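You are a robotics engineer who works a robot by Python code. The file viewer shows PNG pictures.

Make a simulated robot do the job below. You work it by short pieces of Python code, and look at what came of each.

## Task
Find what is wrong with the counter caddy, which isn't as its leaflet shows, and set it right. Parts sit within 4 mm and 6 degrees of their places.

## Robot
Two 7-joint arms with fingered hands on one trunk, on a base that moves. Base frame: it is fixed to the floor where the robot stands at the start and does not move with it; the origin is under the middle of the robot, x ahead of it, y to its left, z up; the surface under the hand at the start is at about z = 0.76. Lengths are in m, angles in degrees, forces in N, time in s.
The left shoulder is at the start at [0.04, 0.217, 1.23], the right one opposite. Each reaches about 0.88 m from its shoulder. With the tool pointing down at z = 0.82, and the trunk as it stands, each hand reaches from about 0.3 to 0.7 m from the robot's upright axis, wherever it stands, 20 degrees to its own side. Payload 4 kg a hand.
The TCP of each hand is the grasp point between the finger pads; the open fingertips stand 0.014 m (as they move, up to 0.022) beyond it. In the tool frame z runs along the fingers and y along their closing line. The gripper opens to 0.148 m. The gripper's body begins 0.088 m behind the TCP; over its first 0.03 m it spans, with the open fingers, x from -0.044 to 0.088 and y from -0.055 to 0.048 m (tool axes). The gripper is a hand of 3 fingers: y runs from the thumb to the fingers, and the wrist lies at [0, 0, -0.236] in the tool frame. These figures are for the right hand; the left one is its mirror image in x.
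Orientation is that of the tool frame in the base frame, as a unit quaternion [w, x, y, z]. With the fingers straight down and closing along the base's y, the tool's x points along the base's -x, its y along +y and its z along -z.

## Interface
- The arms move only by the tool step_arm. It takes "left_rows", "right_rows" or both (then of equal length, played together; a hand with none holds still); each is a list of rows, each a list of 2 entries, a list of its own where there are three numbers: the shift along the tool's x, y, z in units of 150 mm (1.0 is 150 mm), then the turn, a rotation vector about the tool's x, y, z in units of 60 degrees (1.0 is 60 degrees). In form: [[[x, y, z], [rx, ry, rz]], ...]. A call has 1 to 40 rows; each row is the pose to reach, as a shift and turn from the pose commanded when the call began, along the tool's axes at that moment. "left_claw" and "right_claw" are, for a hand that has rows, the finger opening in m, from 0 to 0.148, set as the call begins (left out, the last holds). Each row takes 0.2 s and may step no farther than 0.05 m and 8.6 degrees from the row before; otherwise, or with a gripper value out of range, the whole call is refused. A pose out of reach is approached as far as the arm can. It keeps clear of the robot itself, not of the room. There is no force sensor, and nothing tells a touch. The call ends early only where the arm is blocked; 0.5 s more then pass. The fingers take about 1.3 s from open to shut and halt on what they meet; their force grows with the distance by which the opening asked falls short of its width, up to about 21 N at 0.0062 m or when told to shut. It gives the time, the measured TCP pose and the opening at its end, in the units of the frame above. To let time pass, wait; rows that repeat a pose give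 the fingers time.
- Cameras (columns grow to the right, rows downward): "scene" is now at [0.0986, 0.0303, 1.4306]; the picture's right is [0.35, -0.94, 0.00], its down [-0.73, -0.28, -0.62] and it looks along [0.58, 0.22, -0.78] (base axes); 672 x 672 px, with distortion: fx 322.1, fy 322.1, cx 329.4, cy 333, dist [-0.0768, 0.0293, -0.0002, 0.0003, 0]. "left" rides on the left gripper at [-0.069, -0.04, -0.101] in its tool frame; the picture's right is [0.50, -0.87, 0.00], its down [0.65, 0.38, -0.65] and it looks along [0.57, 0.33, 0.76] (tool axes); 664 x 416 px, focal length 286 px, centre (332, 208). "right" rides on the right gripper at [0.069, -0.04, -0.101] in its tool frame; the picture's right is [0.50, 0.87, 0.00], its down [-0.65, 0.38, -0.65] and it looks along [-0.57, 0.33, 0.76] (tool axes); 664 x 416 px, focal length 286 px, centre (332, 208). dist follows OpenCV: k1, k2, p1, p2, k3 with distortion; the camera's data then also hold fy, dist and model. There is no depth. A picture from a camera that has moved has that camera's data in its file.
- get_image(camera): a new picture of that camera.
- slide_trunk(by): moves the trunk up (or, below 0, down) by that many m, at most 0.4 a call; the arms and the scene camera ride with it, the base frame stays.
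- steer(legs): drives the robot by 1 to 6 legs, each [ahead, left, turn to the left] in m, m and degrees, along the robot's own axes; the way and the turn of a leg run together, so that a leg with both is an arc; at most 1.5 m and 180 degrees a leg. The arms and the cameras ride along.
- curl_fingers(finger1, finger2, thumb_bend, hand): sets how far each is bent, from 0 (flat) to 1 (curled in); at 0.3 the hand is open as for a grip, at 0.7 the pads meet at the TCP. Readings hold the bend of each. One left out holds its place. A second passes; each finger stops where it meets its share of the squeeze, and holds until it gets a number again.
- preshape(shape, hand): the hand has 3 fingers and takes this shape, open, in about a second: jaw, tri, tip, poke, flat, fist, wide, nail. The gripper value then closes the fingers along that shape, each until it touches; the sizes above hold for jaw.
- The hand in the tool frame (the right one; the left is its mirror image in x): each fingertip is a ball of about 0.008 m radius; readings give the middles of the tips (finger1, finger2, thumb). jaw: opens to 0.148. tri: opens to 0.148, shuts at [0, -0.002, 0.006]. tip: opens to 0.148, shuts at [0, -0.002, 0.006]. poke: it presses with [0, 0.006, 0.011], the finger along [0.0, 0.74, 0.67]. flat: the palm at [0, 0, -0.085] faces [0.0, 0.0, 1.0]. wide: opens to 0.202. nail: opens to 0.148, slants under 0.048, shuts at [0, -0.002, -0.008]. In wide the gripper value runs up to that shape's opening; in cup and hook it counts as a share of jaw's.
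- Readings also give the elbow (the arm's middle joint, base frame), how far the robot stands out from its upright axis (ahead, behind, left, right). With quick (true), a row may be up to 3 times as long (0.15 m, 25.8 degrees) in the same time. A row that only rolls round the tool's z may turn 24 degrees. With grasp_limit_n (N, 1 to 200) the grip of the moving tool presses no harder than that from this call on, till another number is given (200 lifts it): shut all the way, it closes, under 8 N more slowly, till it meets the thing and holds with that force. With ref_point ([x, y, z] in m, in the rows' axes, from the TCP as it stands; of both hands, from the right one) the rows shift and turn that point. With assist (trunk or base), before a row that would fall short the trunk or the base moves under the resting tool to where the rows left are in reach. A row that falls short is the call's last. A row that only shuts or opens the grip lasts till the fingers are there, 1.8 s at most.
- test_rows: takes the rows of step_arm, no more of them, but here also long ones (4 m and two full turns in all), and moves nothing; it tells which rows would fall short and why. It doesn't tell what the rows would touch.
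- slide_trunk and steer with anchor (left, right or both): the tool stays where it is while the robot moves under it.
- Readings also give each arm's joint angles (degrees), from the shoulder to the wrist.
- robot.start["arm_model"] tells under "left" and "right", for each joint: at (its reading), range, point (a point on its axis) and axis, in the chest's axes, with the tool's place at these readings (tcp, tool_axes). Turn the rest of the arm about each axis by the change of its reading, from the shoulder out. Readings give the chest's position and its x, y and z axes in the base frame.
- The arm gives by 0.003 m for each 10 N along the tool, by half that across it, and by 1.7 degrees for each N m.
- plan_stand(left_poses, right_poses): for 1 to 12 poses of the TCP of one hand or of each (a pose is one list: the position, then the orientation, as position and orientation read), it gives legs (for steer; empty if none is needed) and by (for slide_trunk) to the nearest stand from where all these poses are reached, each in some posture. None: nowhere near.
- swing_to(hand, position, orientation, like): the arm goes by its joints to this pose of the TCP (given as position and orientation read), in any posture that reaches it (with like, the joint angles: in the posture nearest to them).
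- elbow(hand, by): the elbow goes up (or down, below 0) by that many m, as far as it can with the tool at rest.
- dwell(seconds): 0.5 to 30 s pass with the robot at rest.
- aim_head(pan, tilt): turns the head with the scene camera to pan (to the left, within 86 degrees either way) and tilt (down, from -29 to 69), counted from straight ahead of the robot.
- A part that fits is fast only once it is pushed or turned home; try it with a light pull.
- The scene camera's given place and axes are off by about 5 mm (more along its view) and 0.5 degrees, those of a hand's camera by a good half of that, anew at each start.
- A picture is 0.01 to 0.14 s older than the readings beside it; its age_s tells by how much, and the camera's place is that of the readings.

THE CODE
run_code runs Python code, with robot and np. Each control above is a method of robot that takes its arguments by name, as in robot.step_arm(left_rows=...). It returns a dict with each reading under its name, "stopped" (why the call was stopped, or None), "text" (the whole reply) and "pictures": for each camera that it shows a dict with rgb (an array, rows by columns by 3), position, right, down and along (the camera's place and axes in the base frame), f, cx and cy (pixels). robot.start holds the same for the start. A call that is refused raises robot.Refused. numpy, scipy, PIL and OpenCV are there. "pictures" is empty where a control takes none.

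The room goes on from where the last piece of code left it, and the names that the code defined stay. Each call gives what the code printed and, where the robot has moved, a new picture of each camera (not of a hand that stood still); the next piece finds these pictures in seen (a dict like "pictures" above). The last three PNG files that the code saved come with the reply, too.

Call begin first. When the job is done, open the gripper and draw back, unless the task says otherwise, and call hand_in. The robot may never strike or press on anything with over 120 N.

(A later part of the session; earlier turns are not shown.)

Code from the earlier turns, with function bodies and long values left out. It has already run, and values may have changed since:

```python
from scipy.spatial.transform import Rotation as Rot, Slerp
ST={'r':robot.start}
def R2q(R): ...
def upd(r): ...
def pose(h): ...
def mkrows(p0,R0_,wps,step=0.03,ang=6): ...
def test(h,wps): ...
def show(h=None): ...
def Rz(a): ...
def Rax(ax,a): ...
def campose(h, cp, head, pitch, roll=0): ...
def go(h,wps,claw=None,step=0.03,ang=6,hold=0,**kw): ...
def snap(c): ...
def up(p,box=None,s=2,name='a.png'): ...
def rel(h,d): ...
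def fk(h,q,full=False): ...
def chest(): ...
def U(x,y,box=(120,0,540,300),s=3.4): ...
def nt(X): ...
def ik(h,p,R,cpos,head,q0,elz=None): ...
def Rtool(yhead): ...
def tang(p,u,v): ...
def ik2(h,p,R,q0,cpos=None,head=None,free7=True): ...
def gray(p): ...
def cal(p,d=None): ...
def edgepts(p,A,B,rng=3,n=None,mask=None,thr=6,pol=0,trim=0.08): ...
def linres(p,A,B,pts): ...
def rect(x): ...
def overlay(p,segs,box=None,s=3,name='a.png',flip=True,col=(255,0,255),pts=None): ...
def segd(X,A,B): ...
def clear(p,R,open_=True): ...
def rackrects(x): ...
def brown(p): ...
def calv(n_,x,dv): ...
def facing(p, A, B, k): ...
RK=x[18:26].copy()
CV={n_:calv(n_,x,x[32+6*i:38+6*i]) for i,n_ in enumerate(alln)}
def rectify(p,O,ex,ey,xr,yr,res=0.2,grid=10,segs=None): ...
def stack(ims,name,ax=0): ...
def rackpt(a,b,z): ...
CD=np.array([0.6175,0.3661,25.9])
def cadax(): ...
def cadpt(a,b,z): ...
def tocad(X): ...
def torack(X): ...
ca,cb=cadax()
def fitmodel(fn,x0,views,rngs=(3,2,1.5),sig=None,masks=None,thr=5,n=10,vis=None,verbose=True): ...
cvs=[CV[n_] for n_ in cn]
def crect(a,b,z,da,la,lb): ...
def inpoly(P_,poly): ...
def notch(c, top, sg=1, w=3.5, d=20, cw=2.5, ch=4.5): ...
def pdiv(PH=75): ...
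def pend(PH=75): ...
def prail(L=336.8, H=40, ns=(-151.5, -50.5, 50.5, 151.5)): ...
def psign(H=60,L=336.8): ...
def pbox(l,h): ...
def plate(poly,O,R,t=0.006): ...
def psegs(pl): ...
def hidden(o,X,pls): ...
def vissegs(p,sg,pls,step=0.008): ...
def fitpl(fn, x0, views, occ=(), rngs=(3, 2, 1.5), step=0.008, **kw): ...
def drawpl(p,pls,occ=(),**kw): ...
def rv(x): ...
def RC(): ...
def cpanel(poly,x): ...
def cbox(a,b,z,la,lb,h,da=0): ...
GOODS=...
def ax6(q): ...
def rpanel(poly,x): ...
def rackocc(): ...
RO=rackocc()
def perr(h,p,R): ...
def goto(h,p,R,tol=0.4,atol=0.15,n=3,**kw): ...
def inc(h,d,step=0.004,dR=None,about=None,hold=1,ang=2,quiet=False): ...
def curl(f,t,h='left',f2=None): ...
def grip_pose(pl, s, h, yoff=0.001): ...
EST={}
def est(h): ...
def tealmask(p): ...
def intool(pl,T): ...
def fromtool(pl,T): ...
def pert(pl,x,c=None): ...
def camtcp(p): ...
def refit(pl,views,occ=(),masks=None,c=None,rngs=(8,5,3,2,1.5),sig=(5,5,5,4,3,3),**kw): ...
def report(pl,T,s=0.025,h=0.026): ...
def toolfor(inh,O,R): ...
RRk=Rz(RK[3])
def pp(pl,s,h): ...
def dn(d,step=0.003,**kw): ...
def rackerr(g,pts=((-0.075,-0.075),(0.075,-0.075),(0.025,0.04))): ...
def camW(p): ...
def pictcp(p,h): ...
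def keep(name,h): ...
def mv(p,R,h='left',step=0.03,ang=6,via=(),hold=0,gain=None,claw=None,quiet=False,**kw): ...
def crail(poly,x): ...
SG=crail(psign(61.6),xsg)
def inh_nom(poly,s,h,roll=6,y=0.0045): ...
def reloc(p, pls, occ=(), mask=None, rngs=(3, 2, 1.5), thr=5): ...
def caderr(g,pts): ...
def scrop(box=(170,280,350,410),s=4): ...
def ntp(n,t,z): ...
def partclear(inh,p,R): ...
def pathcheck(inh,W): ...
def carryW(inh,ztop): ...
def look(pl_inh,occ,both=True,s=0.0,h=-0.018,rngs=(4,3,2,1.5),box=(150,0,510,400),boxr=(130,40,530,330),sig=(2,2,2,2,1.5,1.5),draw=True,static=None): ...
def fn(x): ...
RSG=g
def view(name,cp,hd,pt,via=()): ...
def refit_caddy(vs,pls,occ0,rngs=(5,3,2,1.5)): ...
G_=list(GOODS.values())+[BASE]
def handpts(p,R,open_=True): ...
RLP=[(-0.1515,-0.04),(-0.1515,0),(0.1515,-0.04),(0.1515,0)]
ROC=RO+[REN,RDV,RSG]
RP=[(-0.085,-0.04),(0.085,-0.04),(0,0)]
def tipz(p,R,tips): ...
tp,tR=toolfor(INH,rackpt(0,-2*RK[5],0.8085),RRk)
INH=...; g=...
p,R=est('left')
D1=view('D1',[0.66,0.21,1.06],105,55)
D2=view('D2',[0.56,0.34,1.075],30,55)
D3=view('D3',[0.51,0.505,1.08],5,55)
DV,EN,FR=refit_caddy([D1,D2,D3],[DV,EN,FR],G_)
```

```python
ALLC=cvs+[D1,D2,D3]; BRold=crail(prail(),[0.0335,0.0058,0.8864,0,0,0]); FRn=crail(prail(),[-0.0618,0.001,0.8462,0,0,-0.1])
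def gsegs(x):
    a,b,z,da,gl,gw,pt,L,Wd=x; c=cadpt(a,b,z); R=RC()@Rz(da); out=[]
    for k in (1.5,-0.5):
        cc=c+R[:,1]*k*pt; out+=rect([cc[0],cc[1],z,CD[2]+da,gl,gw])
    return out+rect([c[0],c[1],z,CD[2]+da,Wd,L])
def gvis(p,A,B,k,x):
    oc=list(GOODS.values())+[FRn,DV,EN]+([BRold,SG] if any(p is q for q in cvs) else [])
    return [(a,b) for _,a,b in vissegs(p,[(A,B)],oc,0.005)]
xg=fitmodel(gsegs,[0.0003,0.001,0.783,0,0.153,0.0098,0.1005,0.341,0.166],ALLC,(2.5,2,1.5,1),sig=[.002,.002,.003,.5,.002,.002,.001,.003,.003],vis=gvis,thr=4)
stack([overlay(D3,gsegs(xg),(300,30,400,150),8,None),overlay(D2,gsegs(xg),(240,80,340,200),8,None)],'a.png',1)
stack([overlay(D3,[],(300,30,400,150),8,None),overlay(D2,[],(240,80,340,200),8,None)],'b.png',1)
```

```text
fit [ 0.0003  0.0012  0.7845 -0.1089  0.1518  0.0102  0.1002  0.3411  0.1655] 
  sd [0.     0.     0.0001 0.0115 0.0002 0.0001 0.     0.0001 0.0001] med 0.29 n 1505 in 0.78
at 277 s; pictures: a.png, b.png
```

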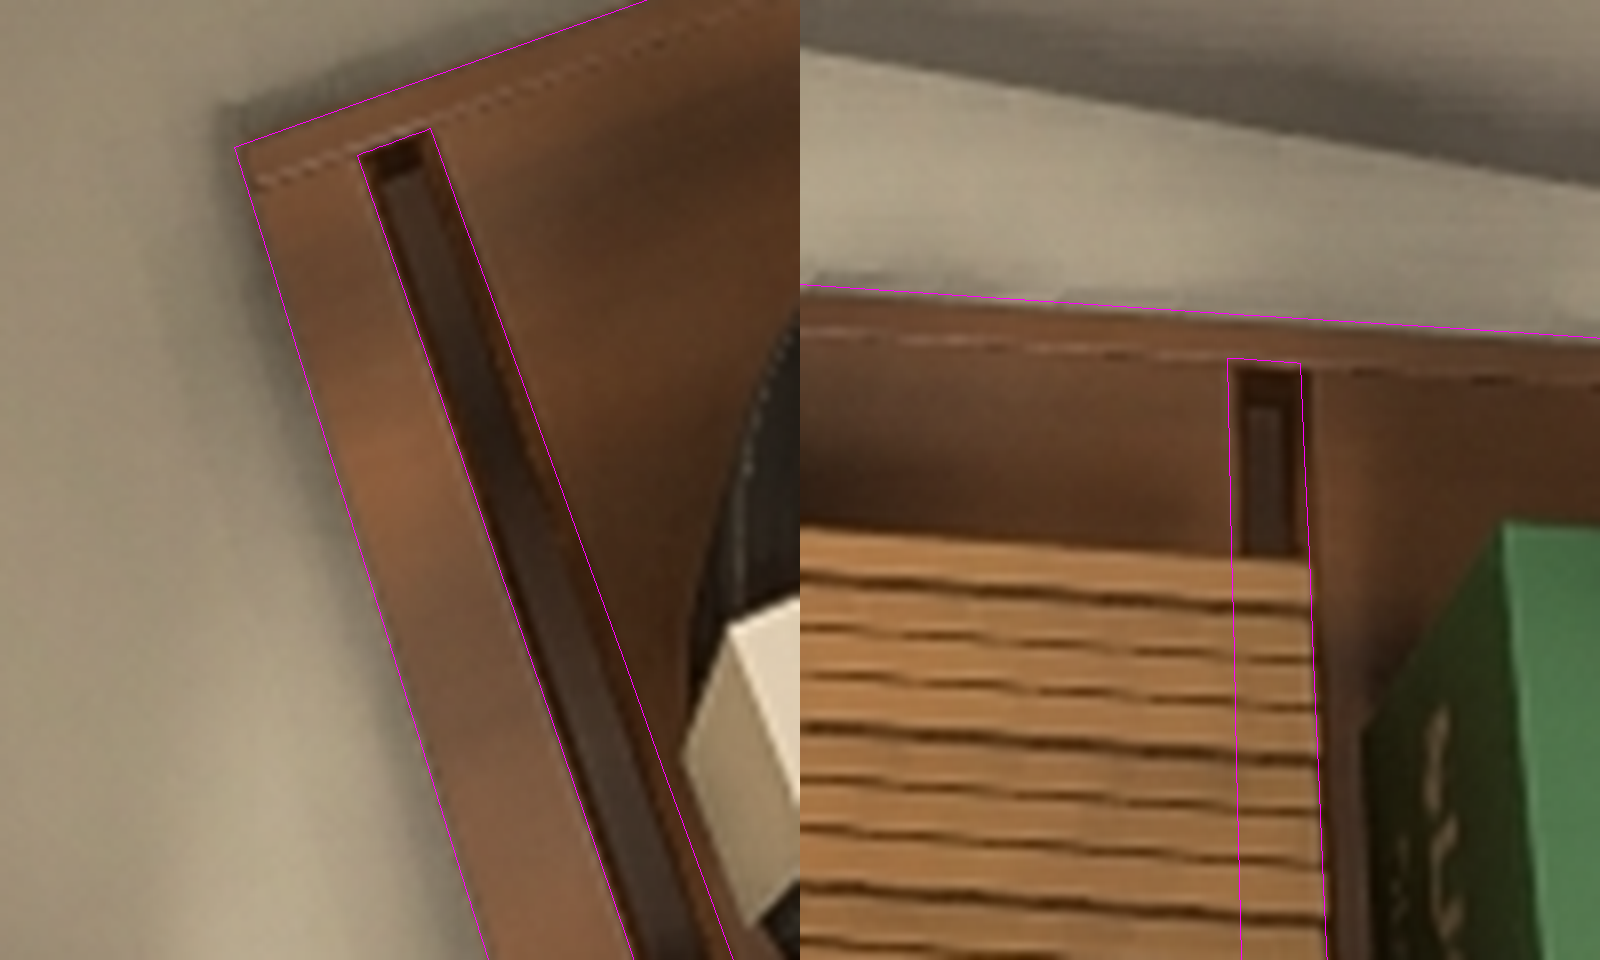

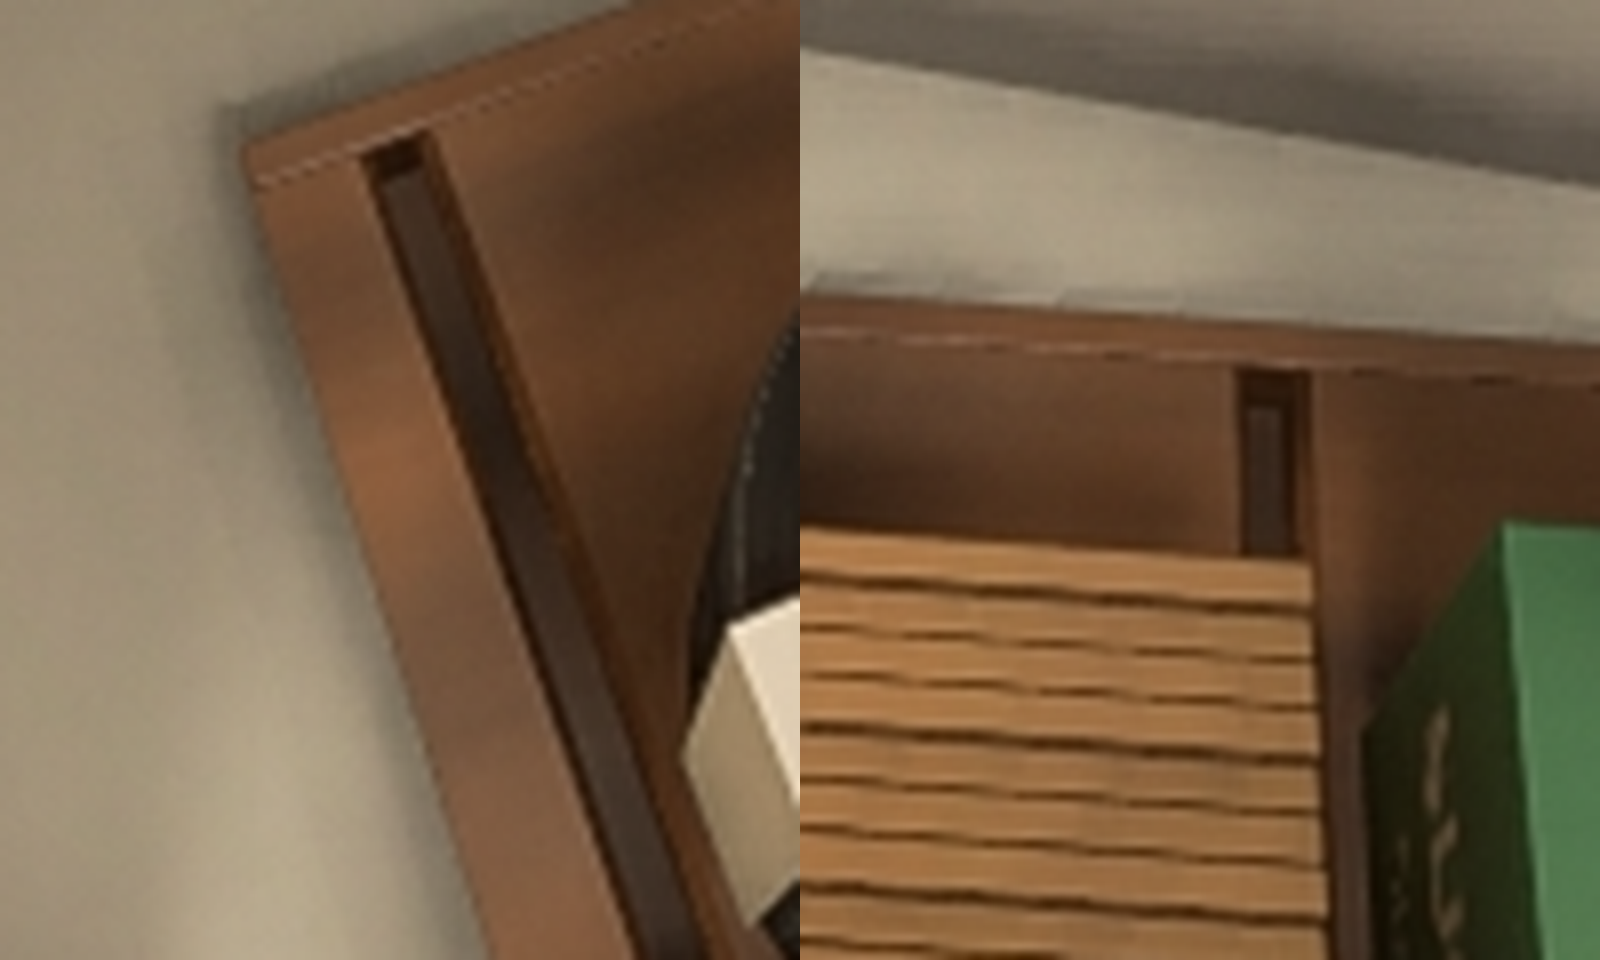

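```python
GZ=xg[2]; GA=xg[0]; GB=[xg[1]+k*xg[6] for k in (1.5,0.5,-0.5,-1.5)]; GD=xg[3]; print(GB)
BASE=cbox(xg[0],xg[1],GZ,xg[8],xg[7],0.0245,GD)
GRV=[cbox(GA-np.radians(GD)*b*1,b,GZ+0.0001,xg[4],xg[5],0.0001,GD) for b in GB]
BAND=cbox(*tocad([0.5617,0.4489,0.8664]),0.0188,0.0913,0.0002,-0.12)
GOODS['gr']=cbox(*tocad([0.6477,0.2709,0.8602]),0.0815,0.0819,0.0757)
GOODS['sl']=cbox(-0.0142,0.0014,0.8466,0.080,0.086,0.062,-0.06)
lc=tocad([0.5617,0.4489,0.8664]); print(lc, tocad([0.6477,0.2709,0.8602]))
GOODS['li']=cbox(lc[0],lc[1],0.861,0.076,0.076,0.076)
FR=FRn; EN=cpanel(pend(),[0.0,-0.1495,0.8467,0,0,0]); DV=cpanel(pdiv(),[0.0001,0.0509,0.8466,0,0,0])
G_=list(GOODS.values())+[BASE]
RT=Rtool(CD[2])
curl(0.65,0.62); curl(0.65,0.62)
W=[(cadpt(-0.01,0.02,0.98),RT),(cadpt(-0.024,-0.002,0.93),RT),(cadpt(-0.024,-0.002,0.875),RT)]; pathcheck(None,W)
mv(*W[2],via=W[:2],step=0.02); mv(*W[2]); show('left')
A=cal(keep('cur','left')); drawpl(A,[GOODS['sl'],GOODS['gr'],FR,DV],[BASE],s=2,name='a.png');
```

```text
[np.float64(0.15147344089120157), np.float64(0.05127353281395209), np.float64(-0.0489263752632974), np.float64(-0.1491262833405469)]
[-0.014   0.0989  0.8664] [-0.0144 -0.0988  0.8602]
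curl [0.61, 0.61, 0.62] [[-19.2, 12.5, 8.8], [20.3, 12.2, 9.7], [0.6, -32.1, 9.3]] 0.0327 [0.5784 0.5123 0.97  ]
curl [0.65, 0.65, 0.62] [[-14.6, 8.6, 6.7], [15.1, 8.9, 5.8], [-0.5, -23.3, 7.0]] 0.0194 [0.5785 0.5123 0.97  ]
part leaf/wall/zmin, hand leaf/wall [9.    9.    9.    0.081 0.062]
part leaf/wall/zmin, hand leaf/wall [9.    9.    9.    0.094 0.102]
part leaf/wall/zmin, hand leaf/wall [9.    9.    9.    0.094 0.111]
left [0.5964 0.3532 0.8748] err [-0.4 -0.6 -0.2] [-0.01 -0.1   0.01] tips [[-14.6, 8.6, 6.7], [15.1, 8.9, 5.8], [-0.5, -23.3, 7.0]]
left [0.5963 0.3546 0.8748] err [-0.5  0.7 -0.2] [ 0.05 -0.19  0.04] tips [[-14.6, 8.6, 6.7], [15.1, 8.9, 5.8], [-0.5, -23.3, 7.0]]
left [0.5963, 0.3547, 0.8745] [0.001, 0.531, 0.848, 0.001] w 0.0194 j [81.8, 79.7, -102.5, 92.1, 110.9, -81.9, 87.5] el [0.3703, 0.4884, 1.2099]
at 284 s; pictures: scene, left, a.png
```

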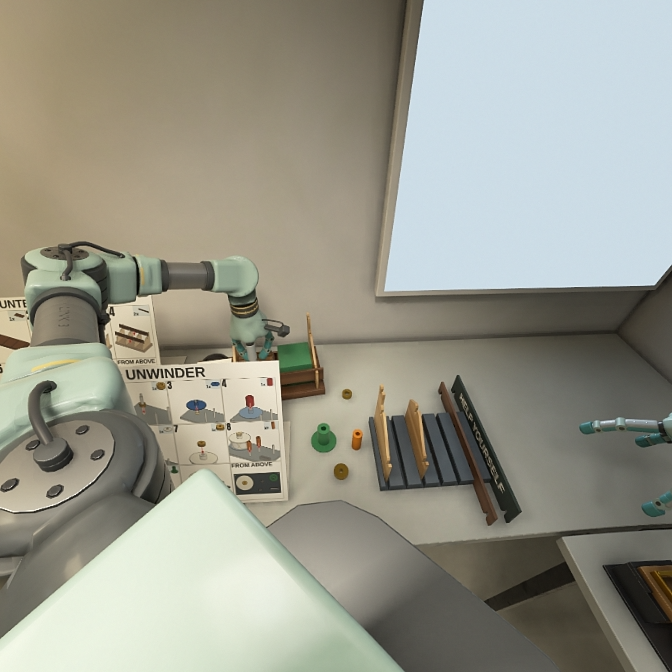

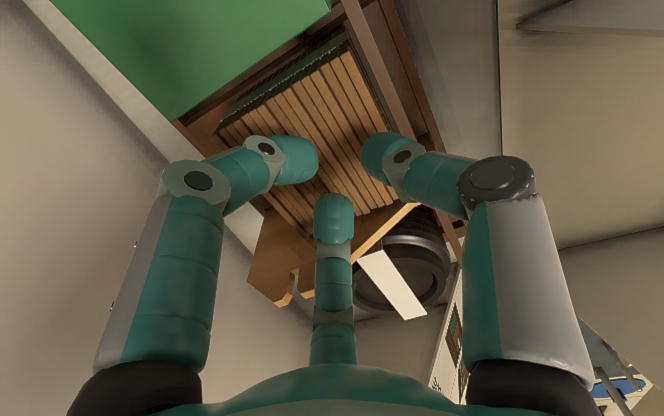

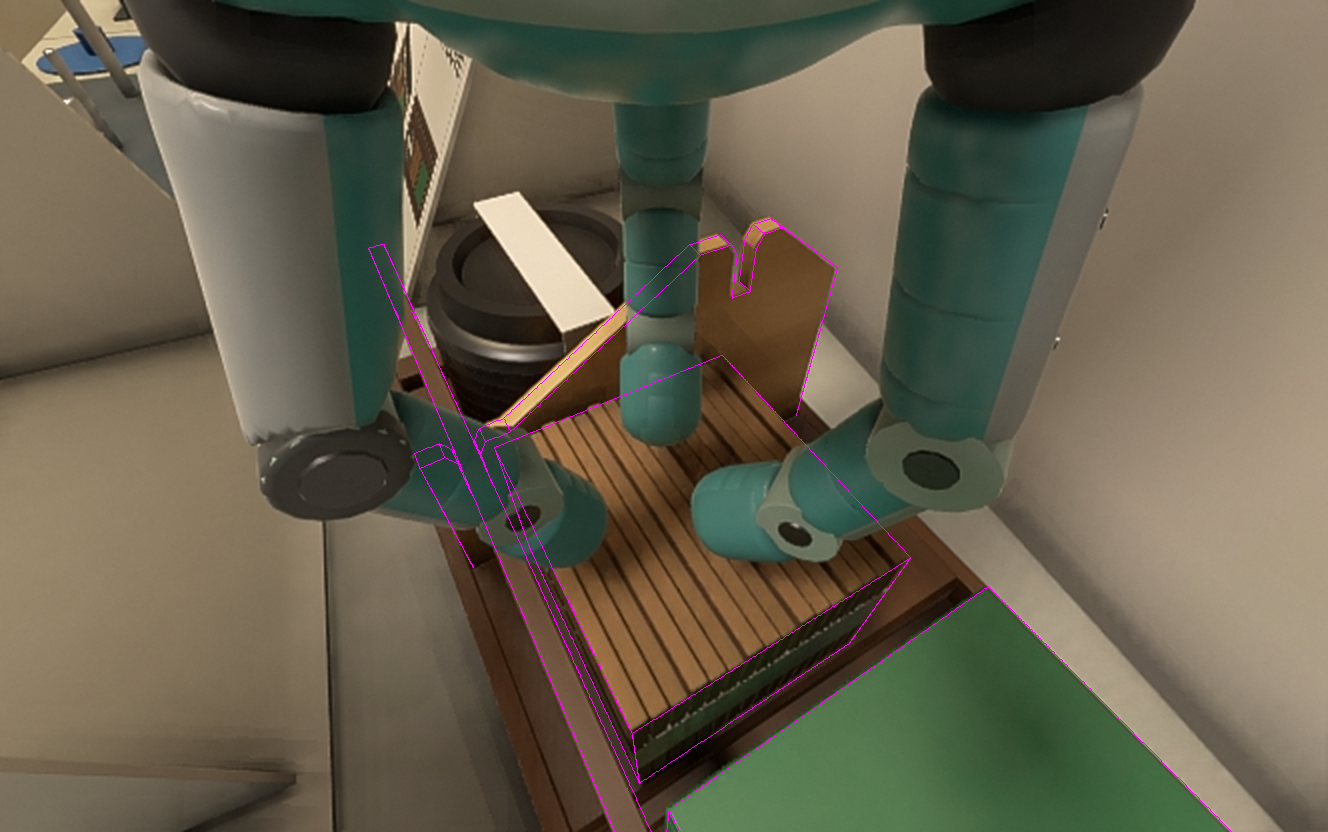

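```python
def fit_sl(show_=True,z=None):
    A=cal(keep('cur','left')); s0=GOODS['sl']; best=None
    oc=[GOODS['gr'],GOODS['li'],BASE,DV,EN]+([FR] if FR is not None else [])+EXTRA
    g=refit(s0,[A],oc,[tealmask(A)],rngs=(4,3,2,1.5),sig=(4,2,0.3,0.2,0.2,2),verbose=False)
    print('sleeves',np.round(tocad(g['O'])*1000,1),round(float(np.degrees(np.arctan2(*(RC().T@g['R'][:,0])[[1,0]]))),2))
    if show_: drawpl(A,[g,GOODS['gr'],DV]+([FR] if FR is not None else [])+EXTRA,[BASE],s=2,name='a.png')
    return g
EXTRA=[]
p,R=est('left'); dn([0,0,0.862-p[2]],gain=0); dn([0,0,-0.002],gain=0); dn([0,0,-0.0018],gain=0)
dn(0.008*ca,step=0.002,gain=0)
fit_sl();
```

```text
left [0.5966 0.3551 0.8624] err [-0.   1.   0.4] [-0.05 -0.05 -0.04] tips [[-14.6, 8.6, 6.7], [15.1, 8.9, 5.8], [-0.5, -23.3, 7.0]]
left [0.597  0.3537 0.8616] err [ 0.4 -0.4  1.6] [-0.02  0.02 -0.06] tips [[-14.6, 8.6, 6.7], [15.1, 8.9, 5.8], [-0.5, -23.3, 7.0]]
left [0.5969 0.3535 0.8612] err [ 0.3 -0.6  3. ] [-0.07  0.09 -0.1 ] tips [[-15.5, 9.1, 5.9], [15.1, 8.9, 5.8], [-0.5, -23.3, 7.0]]
left [0.605  0.3576 0.8606] err [ 1.2 -0.1  2.4] [ 0.4  -0.19  0.  ] tips [[-13.9, 8.7, 6.0], [13.7, 7.7, 5.6], [0.1, -22.9, 5.8]]
sleeves [-13.8   1.3 846.4] 0.05
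at 289 s; pictures: scene, left, a.png
```

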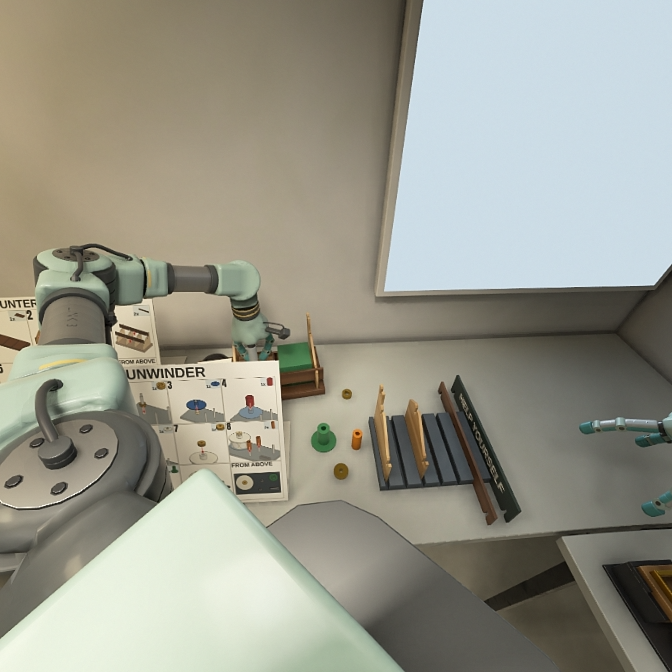

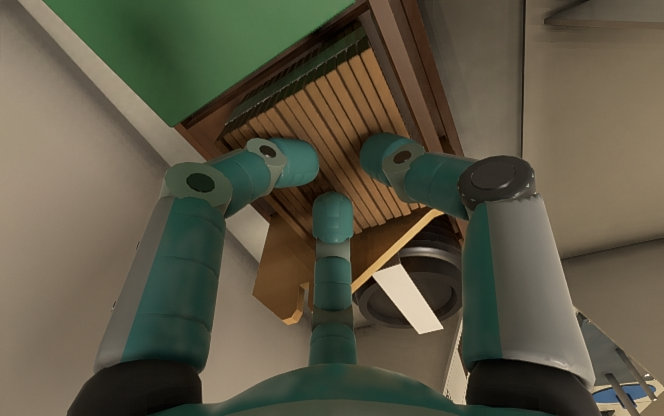

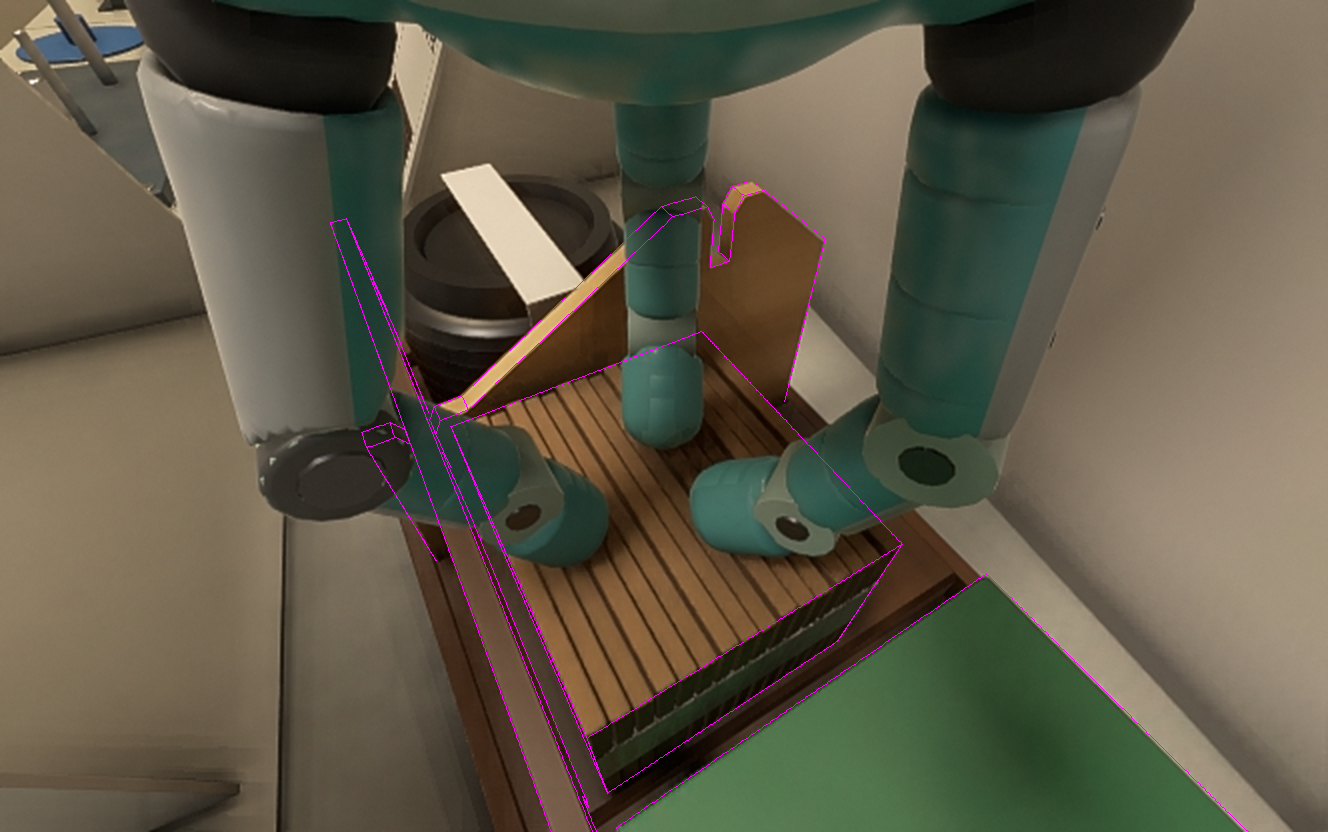

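```python
dn([0,0,0.015],gain=0.5); 
mv(cadpt(-0.005,-0.02,0.96),RT,step=0.015)
curl(0.58,0.675)
FRr=plate(prail(),FR['O'],FR['R']@Rz(180))   # s to the right
IA=inh_nom(prail(),0.0508,-0.0095,roll=10.2,y=0.0013); ap,gR=toolfor(IA,FRr['O'],FRr['R'])
W=[(cadpt(-0.005,-0.03,0.96),Rtool(-64)),(cadpt(-0.02,-0.04,0.95),gR),(ap+[0,0,0.05],gR)]
pathcheck(None,W+[(ap,gR)]); print(tocad(ap),gR)
mv(*W[0],ang=7); mv(*W[1],ang=7); mv(*W[2],step=0.015); show('left')
A=cal(keep('cur','left')); drawpl(A,[GOODS['sl'],GOODS['gr'],FR,EN],[BASE],s=2,name='a.png');
```

```text
left [0.6048 0.3588 0.8728] err [ 1.   1.2 -0.4] [ 0.36 -0.13  0.1 ] tips [[-15.3, 8.9, 6.2], [15.7, 9.3, 6.1], [-0.4, -23.4, 5.1]]
left [0.6202 0.347  0.9598] err [-1.5  1.1 -0.2] [ 0.3   0.34 -0.01] tips [[-15.3, 8.9, 6.2], [15.7, 9.3, 6.1], [-0.4, -23.4, 5.1]]
curl [0.57, 0.57, 0.67] [[-26.6, 16.3, 6.0], [27.3, 15.7, 5.5], [-0.3, -13.1, 6.6]] 0.025 [0.6209 0.3446 0.9597]
part leaf/wall/zmin, hand leaf/wall [9.    9.    9.    0.071 0.079]
part leaf/wall/zmin, hand leaf/wall [9.    9.    9.    0.09  0.061]
part leaf/wall/zmin, hand leaf/wall [9.    9.    9.    0.097 0.069]
part leaf/wall/zmin, hand leaf/wall [9.    9.    9.    0.099 0.099]
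[-0.0595 -0.0498  0.8424] [[ 0.4352 -0.8861 -0.1594]
 [-0.9003 -0.4284 -0.0771]
 [ 0.      0.1771 -0.9842]]
left [0.6287 0.3347 0.9615] err [ 2.6 -2.2  1.5] [-0.33 -0.39 -0.09] tips [[-26.6, 16.3, 6.0], [27.8, 15.9, 5.6], [-0.3, -13.1, 6.6]]
left [0.616  0.3208 0.9495] err [-1.  -0.5 -0.5] [-0.12  0.17 -0.09] tips [[-26.6, 16.3, 6.0], [27.8, 15.9, 5.6], [-0.3, -13.1, 6.6]]
left [0.5856 0.2969 0.893 ] err [-0.1  1.6  0.6] [ 0.08 -0.23 -0.01] tips [[-26.6, 16.3, 6.0], [27.8, 15.9, 5.6], [-0.3, -13.1, 6.6]]
left [0.5859, 0.2966, 0.8921] [0.074, 0.844, -0.53, -0.046] w 0.0254 j [72.8, 74.2, -86.2, 88.9, 124.3, -97.4, -86.1] el [0.3898, 0.4652, 1.1924]
at 301 s; pictures: scene, left, a.png
```

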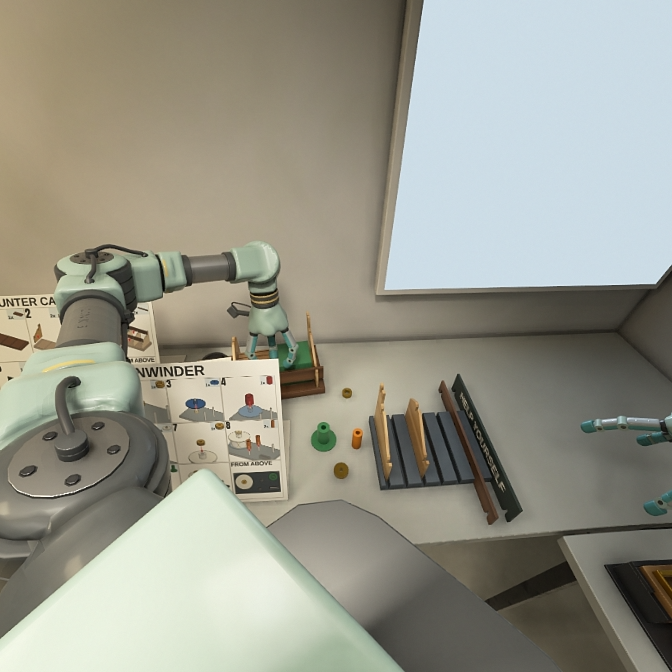

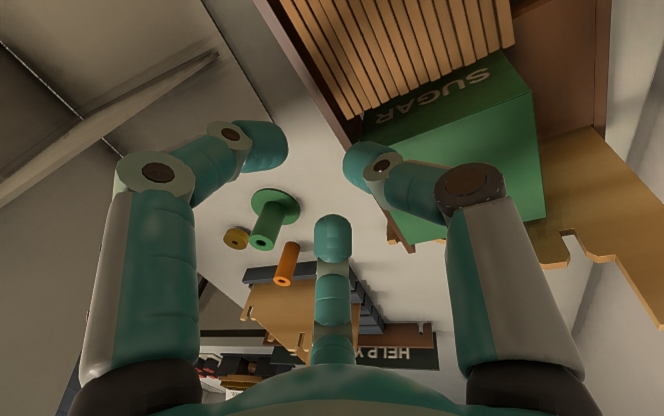

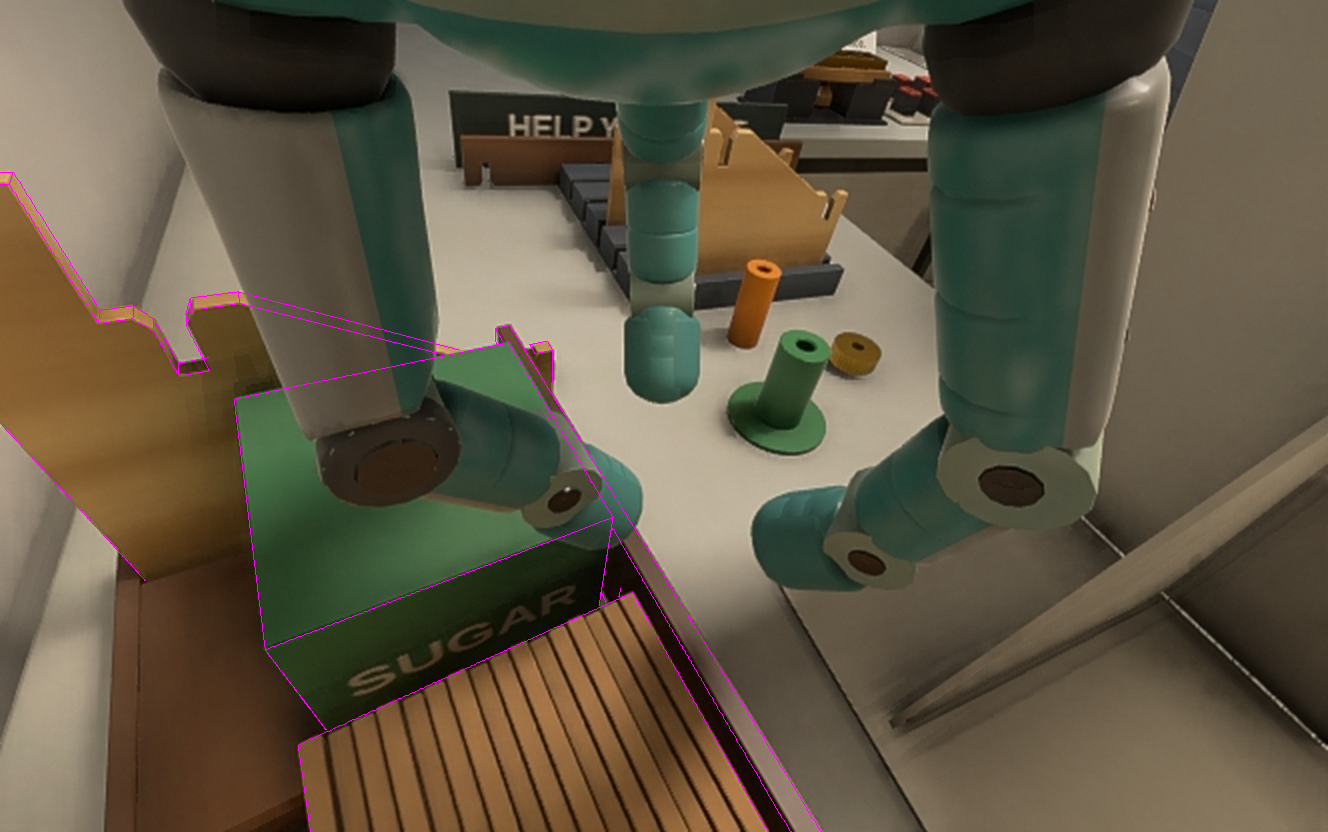

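```python
def sync(static,occ,w=0.7):
    A=cal(keep('cur','left')); B=reloc(A,static,occ); p,R=est('left')
    print('true-est',np.round(RC().T@(B['tcp'][0]-p)*1000,2),np.round(np.degrees(RC().T@Rot.from_matrix(B['tcp'][1]@R.T).as_rotvec()),2))
    EST['left']=(p+w*(B['tcp'][0]-p),Rot.from_rotvec(w*Rot.from_matrix(B['tcp'][1]@R.T).as_rotvec()).as_matrix()@R); ST['A']=B; return B
ap=ap+cb*0.0003
mv(ap+[0,0,0.036],gR,step=0.005,gain=0.2); sync([GOODS['sl'],GOODS['gr'],FR,EN],[BASE])
mv(ap+[0,0,0.024],gR,step=0.003,gain=0); sync([GOODS['sl'],GOODS['gr'],FR,EN],[BASE],0.5)
mv(ap+[0,0,0.014],gR,step=0.003,gain=0); A=sync([GOODS['sl'],FR,EN],[BASE,GOODS['gr']],0)
drawpl(A,[GOODS['sl'],GOODS['gr'],FR,EN],[BASE],box=(250,0,600,300),s=4,name='a.png');
```

```text
left [0.5858 0.296  0.8787] err [0.3 0.5 0.3] [ 0.07 -0.18  0.02] tips [[-26.6, 16.3, 6.0], [27.8, 15.9, 5.6], [-0.3, -13.1, 6.6]]
reloc [-0.85 -0.77 -0.1  -0.03 -0.01  0.01]
true-est [-0.43 -0.04  0.62] [-0.04 -0.13  0.02]
left [0.5852 0.2961 0.8652] err [-0.3  0.5 -1.1] [-0.12  0.34 -0.01] tips [[-26.6, 16.3, 6.0], [27.8, 15.9, 5.6], [-0.3, -13.1, 6.6]]
reloc [-0.57  0.08  0.6  -0.02 -0.01  0.04]
true-est [-0.53  0.17 -0.46] [0.02 0.36 0.04]
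left [0.5851 0.2948 0.8556] err [-0.5 -0.7 -0.7] [-0.15  0.37 -0.07] tips [[-26.6, 16.3, 6.0], [27.8, 15.9, 5.6], [-0.3, -13.1, 6.6]]
reloc [ 0.3  -0.19  0.38 -0.   -0.01  0.03]
true-est [ 0.08 -0.86 -0.54] [ 0.02  0.39 -0.04]
at 305 s; pictures: scene, left, a.png
```

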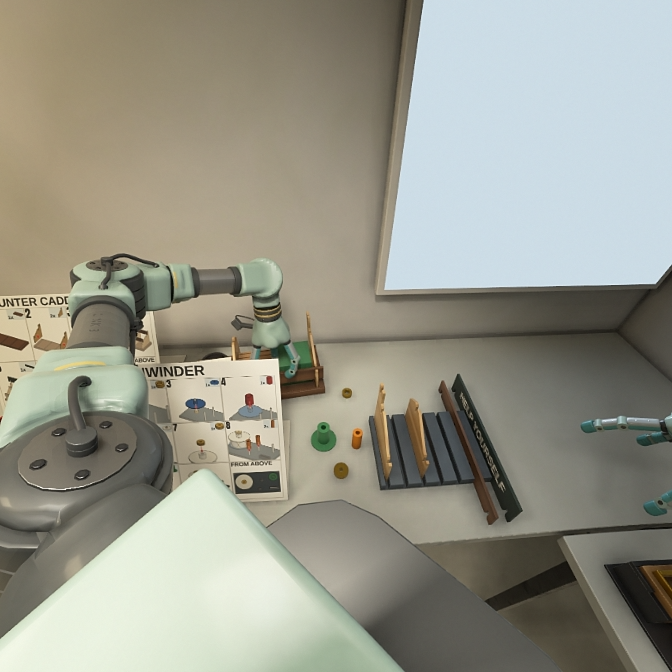

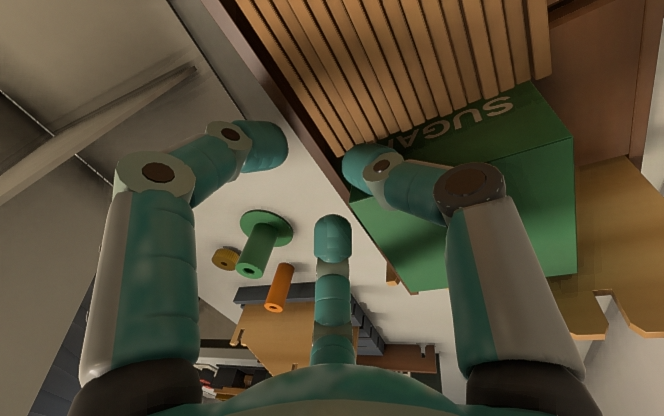

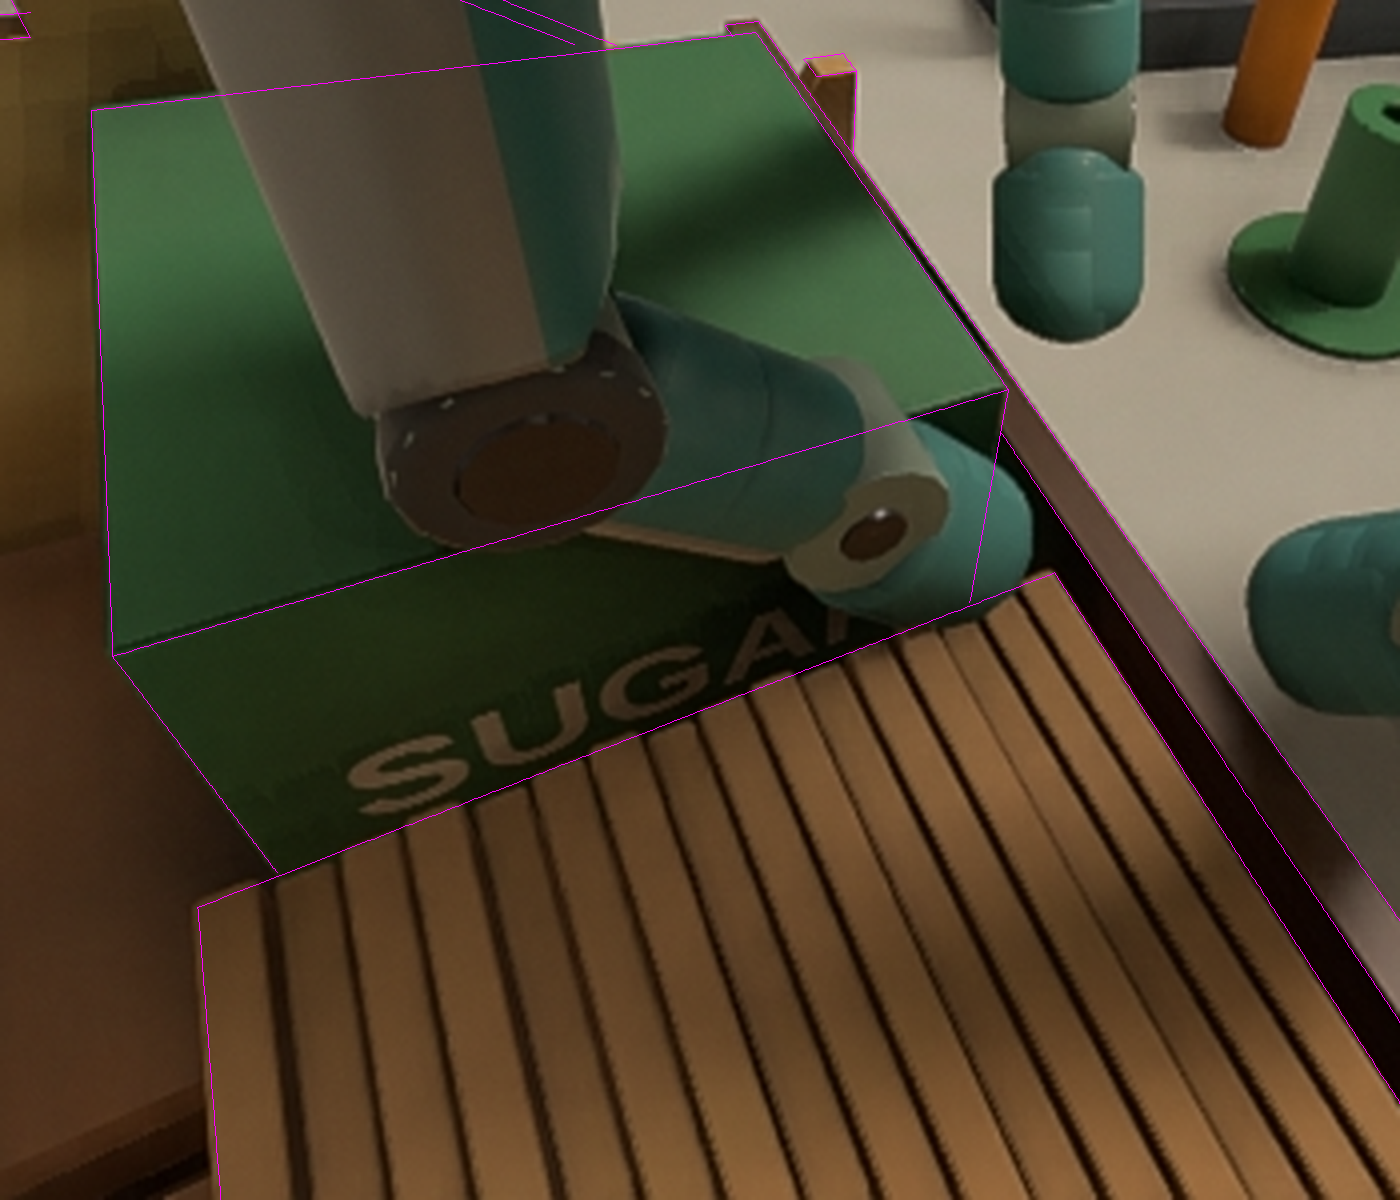

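```python
mv(ap+[0,0,0.007],gR,step=0.002,gain=0); mv(ap,gR,step=0.002,gain=0); A=sync([FR,EN],[BASE,GOODS['gr'],GOODS['sl']],0)
drawpl(A,[GOODS['sl'],GOODS['gr'],FR,EN],[BASE],box=(250,0,600,330),s=4,name='a.png'); print(ST['r']['left_elbow'])
```

```text
left [0.5859 0.2954 0.8485] err [ 0.3 -0.2 -0.9] [-0.06  0.32  0.04] tips [[-26.6, 16.3, 6.0], [27.8, 15.9, 5.6], [0.5, -13.7, 4.8]]
left [0.586  0.2962 0.8409] err [ 0.4  0.7 -1.4] [-0.08  0.41  0.1 ] tips [[-26.6, 16.3, 6.0], [27.8, 15.9, 5.6], [0.6, -8.1, 6.1]]
reloc [ 0.33 -0.92 -0.1  -0.03 -0.04 -0.07]
true-est [ 0.83 -1.2  -0.79] [0.07 0.38 0.03]
[0.3984, 0.4564, 1.1695]
at 308 s; pictures: scene, left, a.png
```

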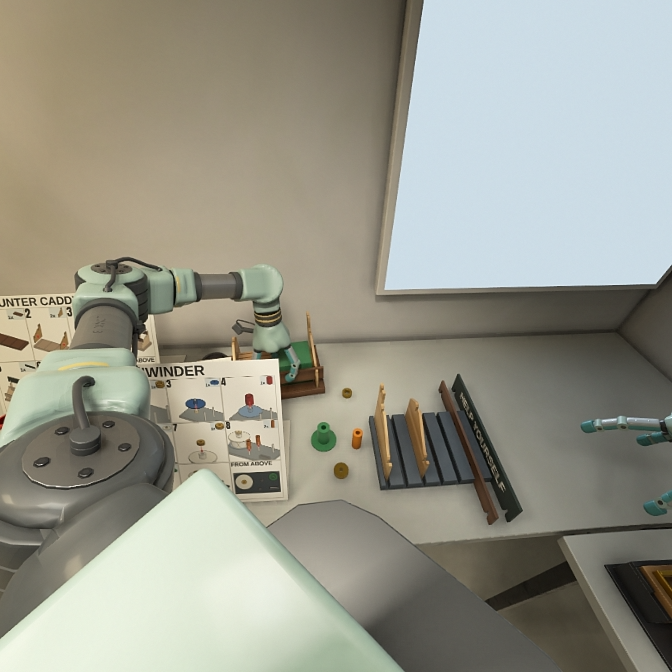

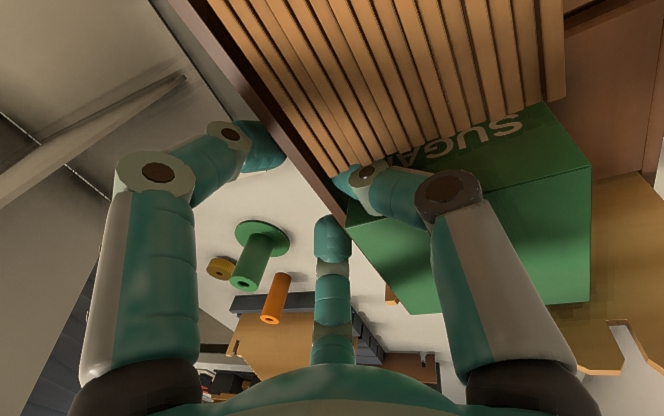

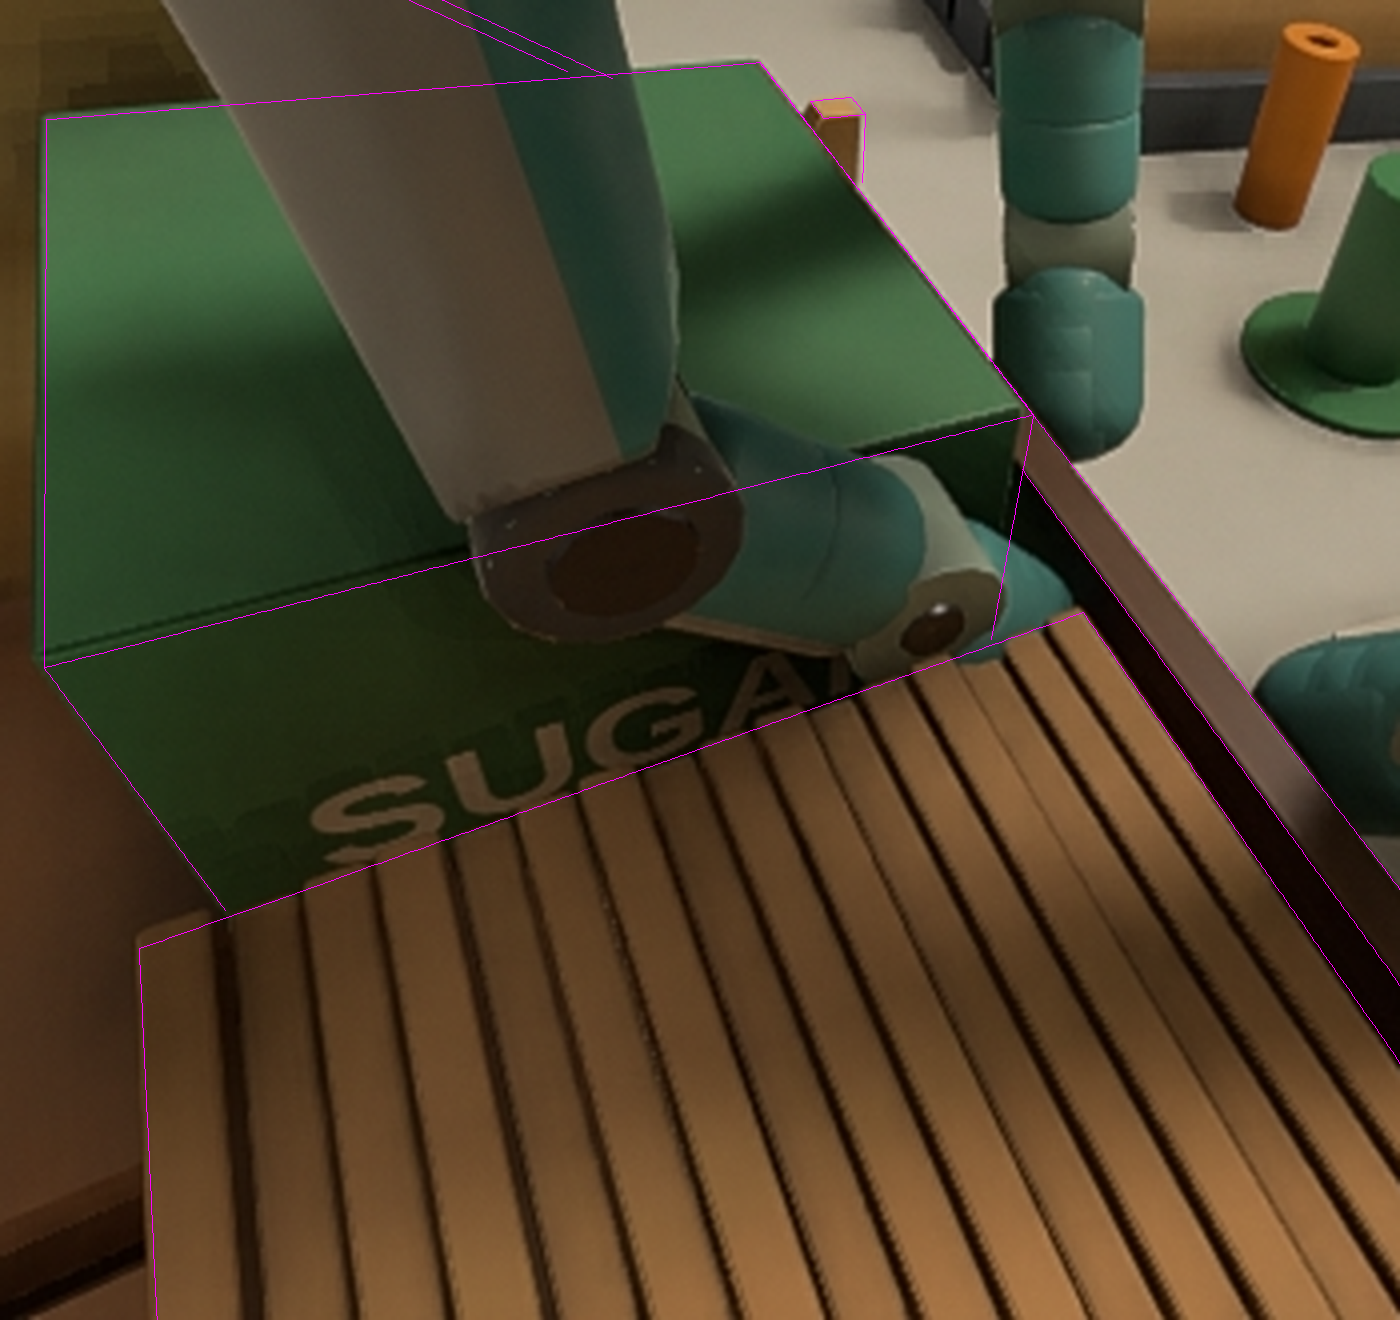

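```python
dn(0.0012*ca+0.0005*cb+[0,0,0.0012],gain=0)
curl(0.645,0.75)
occ=[GOODS['sl'],GOODS['gr'],BASE,EN,DV]
g,INH=look(intool(FRr,pictcp(snap('left'),'left')),occ,both=False,s=0.0508,h=-0.0095,box=None,static=[EN],sig=(0.5,2,2,2,1,1)); caderr(g,RLP)
```

```text
left [0.5867 0.2966 0.8427] err [ 0.2  0.  -0.8] [-0.12  0.29  0.03] tips [[-26.6, 16.3, 6.0], [27.8, 15.9, 5.6], [0.1, -10.6, 5.2]]
curl [0.6, 0.6, 0.74] [[-19.5, 15.2, 7.8], [19.6, 14.7, 9.1], [0.1, -0.3, 0.9]] 0.0107 [0.5859 0.2963 0.8424]
reloc [ 0.13 -0.12 -0.11 -0.    0.    0.  ]
fit [ 0.      1.3567 -0.9268  0.0247 -0.0041 -0.006 ] 
  sd [0.5    1.1296 1.6519 1.9998 0.8265 0.567 ] med 0.05 n 22 in 0.91
grip point in tool mm [0.9 1.6 7. ] rot [10.59  0.03  0.06]
[array([-60.1, 152.3, 805.1]), array([-60.1, 152.3, 845.1]), array([ -60.6, -150.7,  805.2]), array([ -60.7, -150.7,  845.2])]
at 310 s; pictures: scene, left, a.png
```

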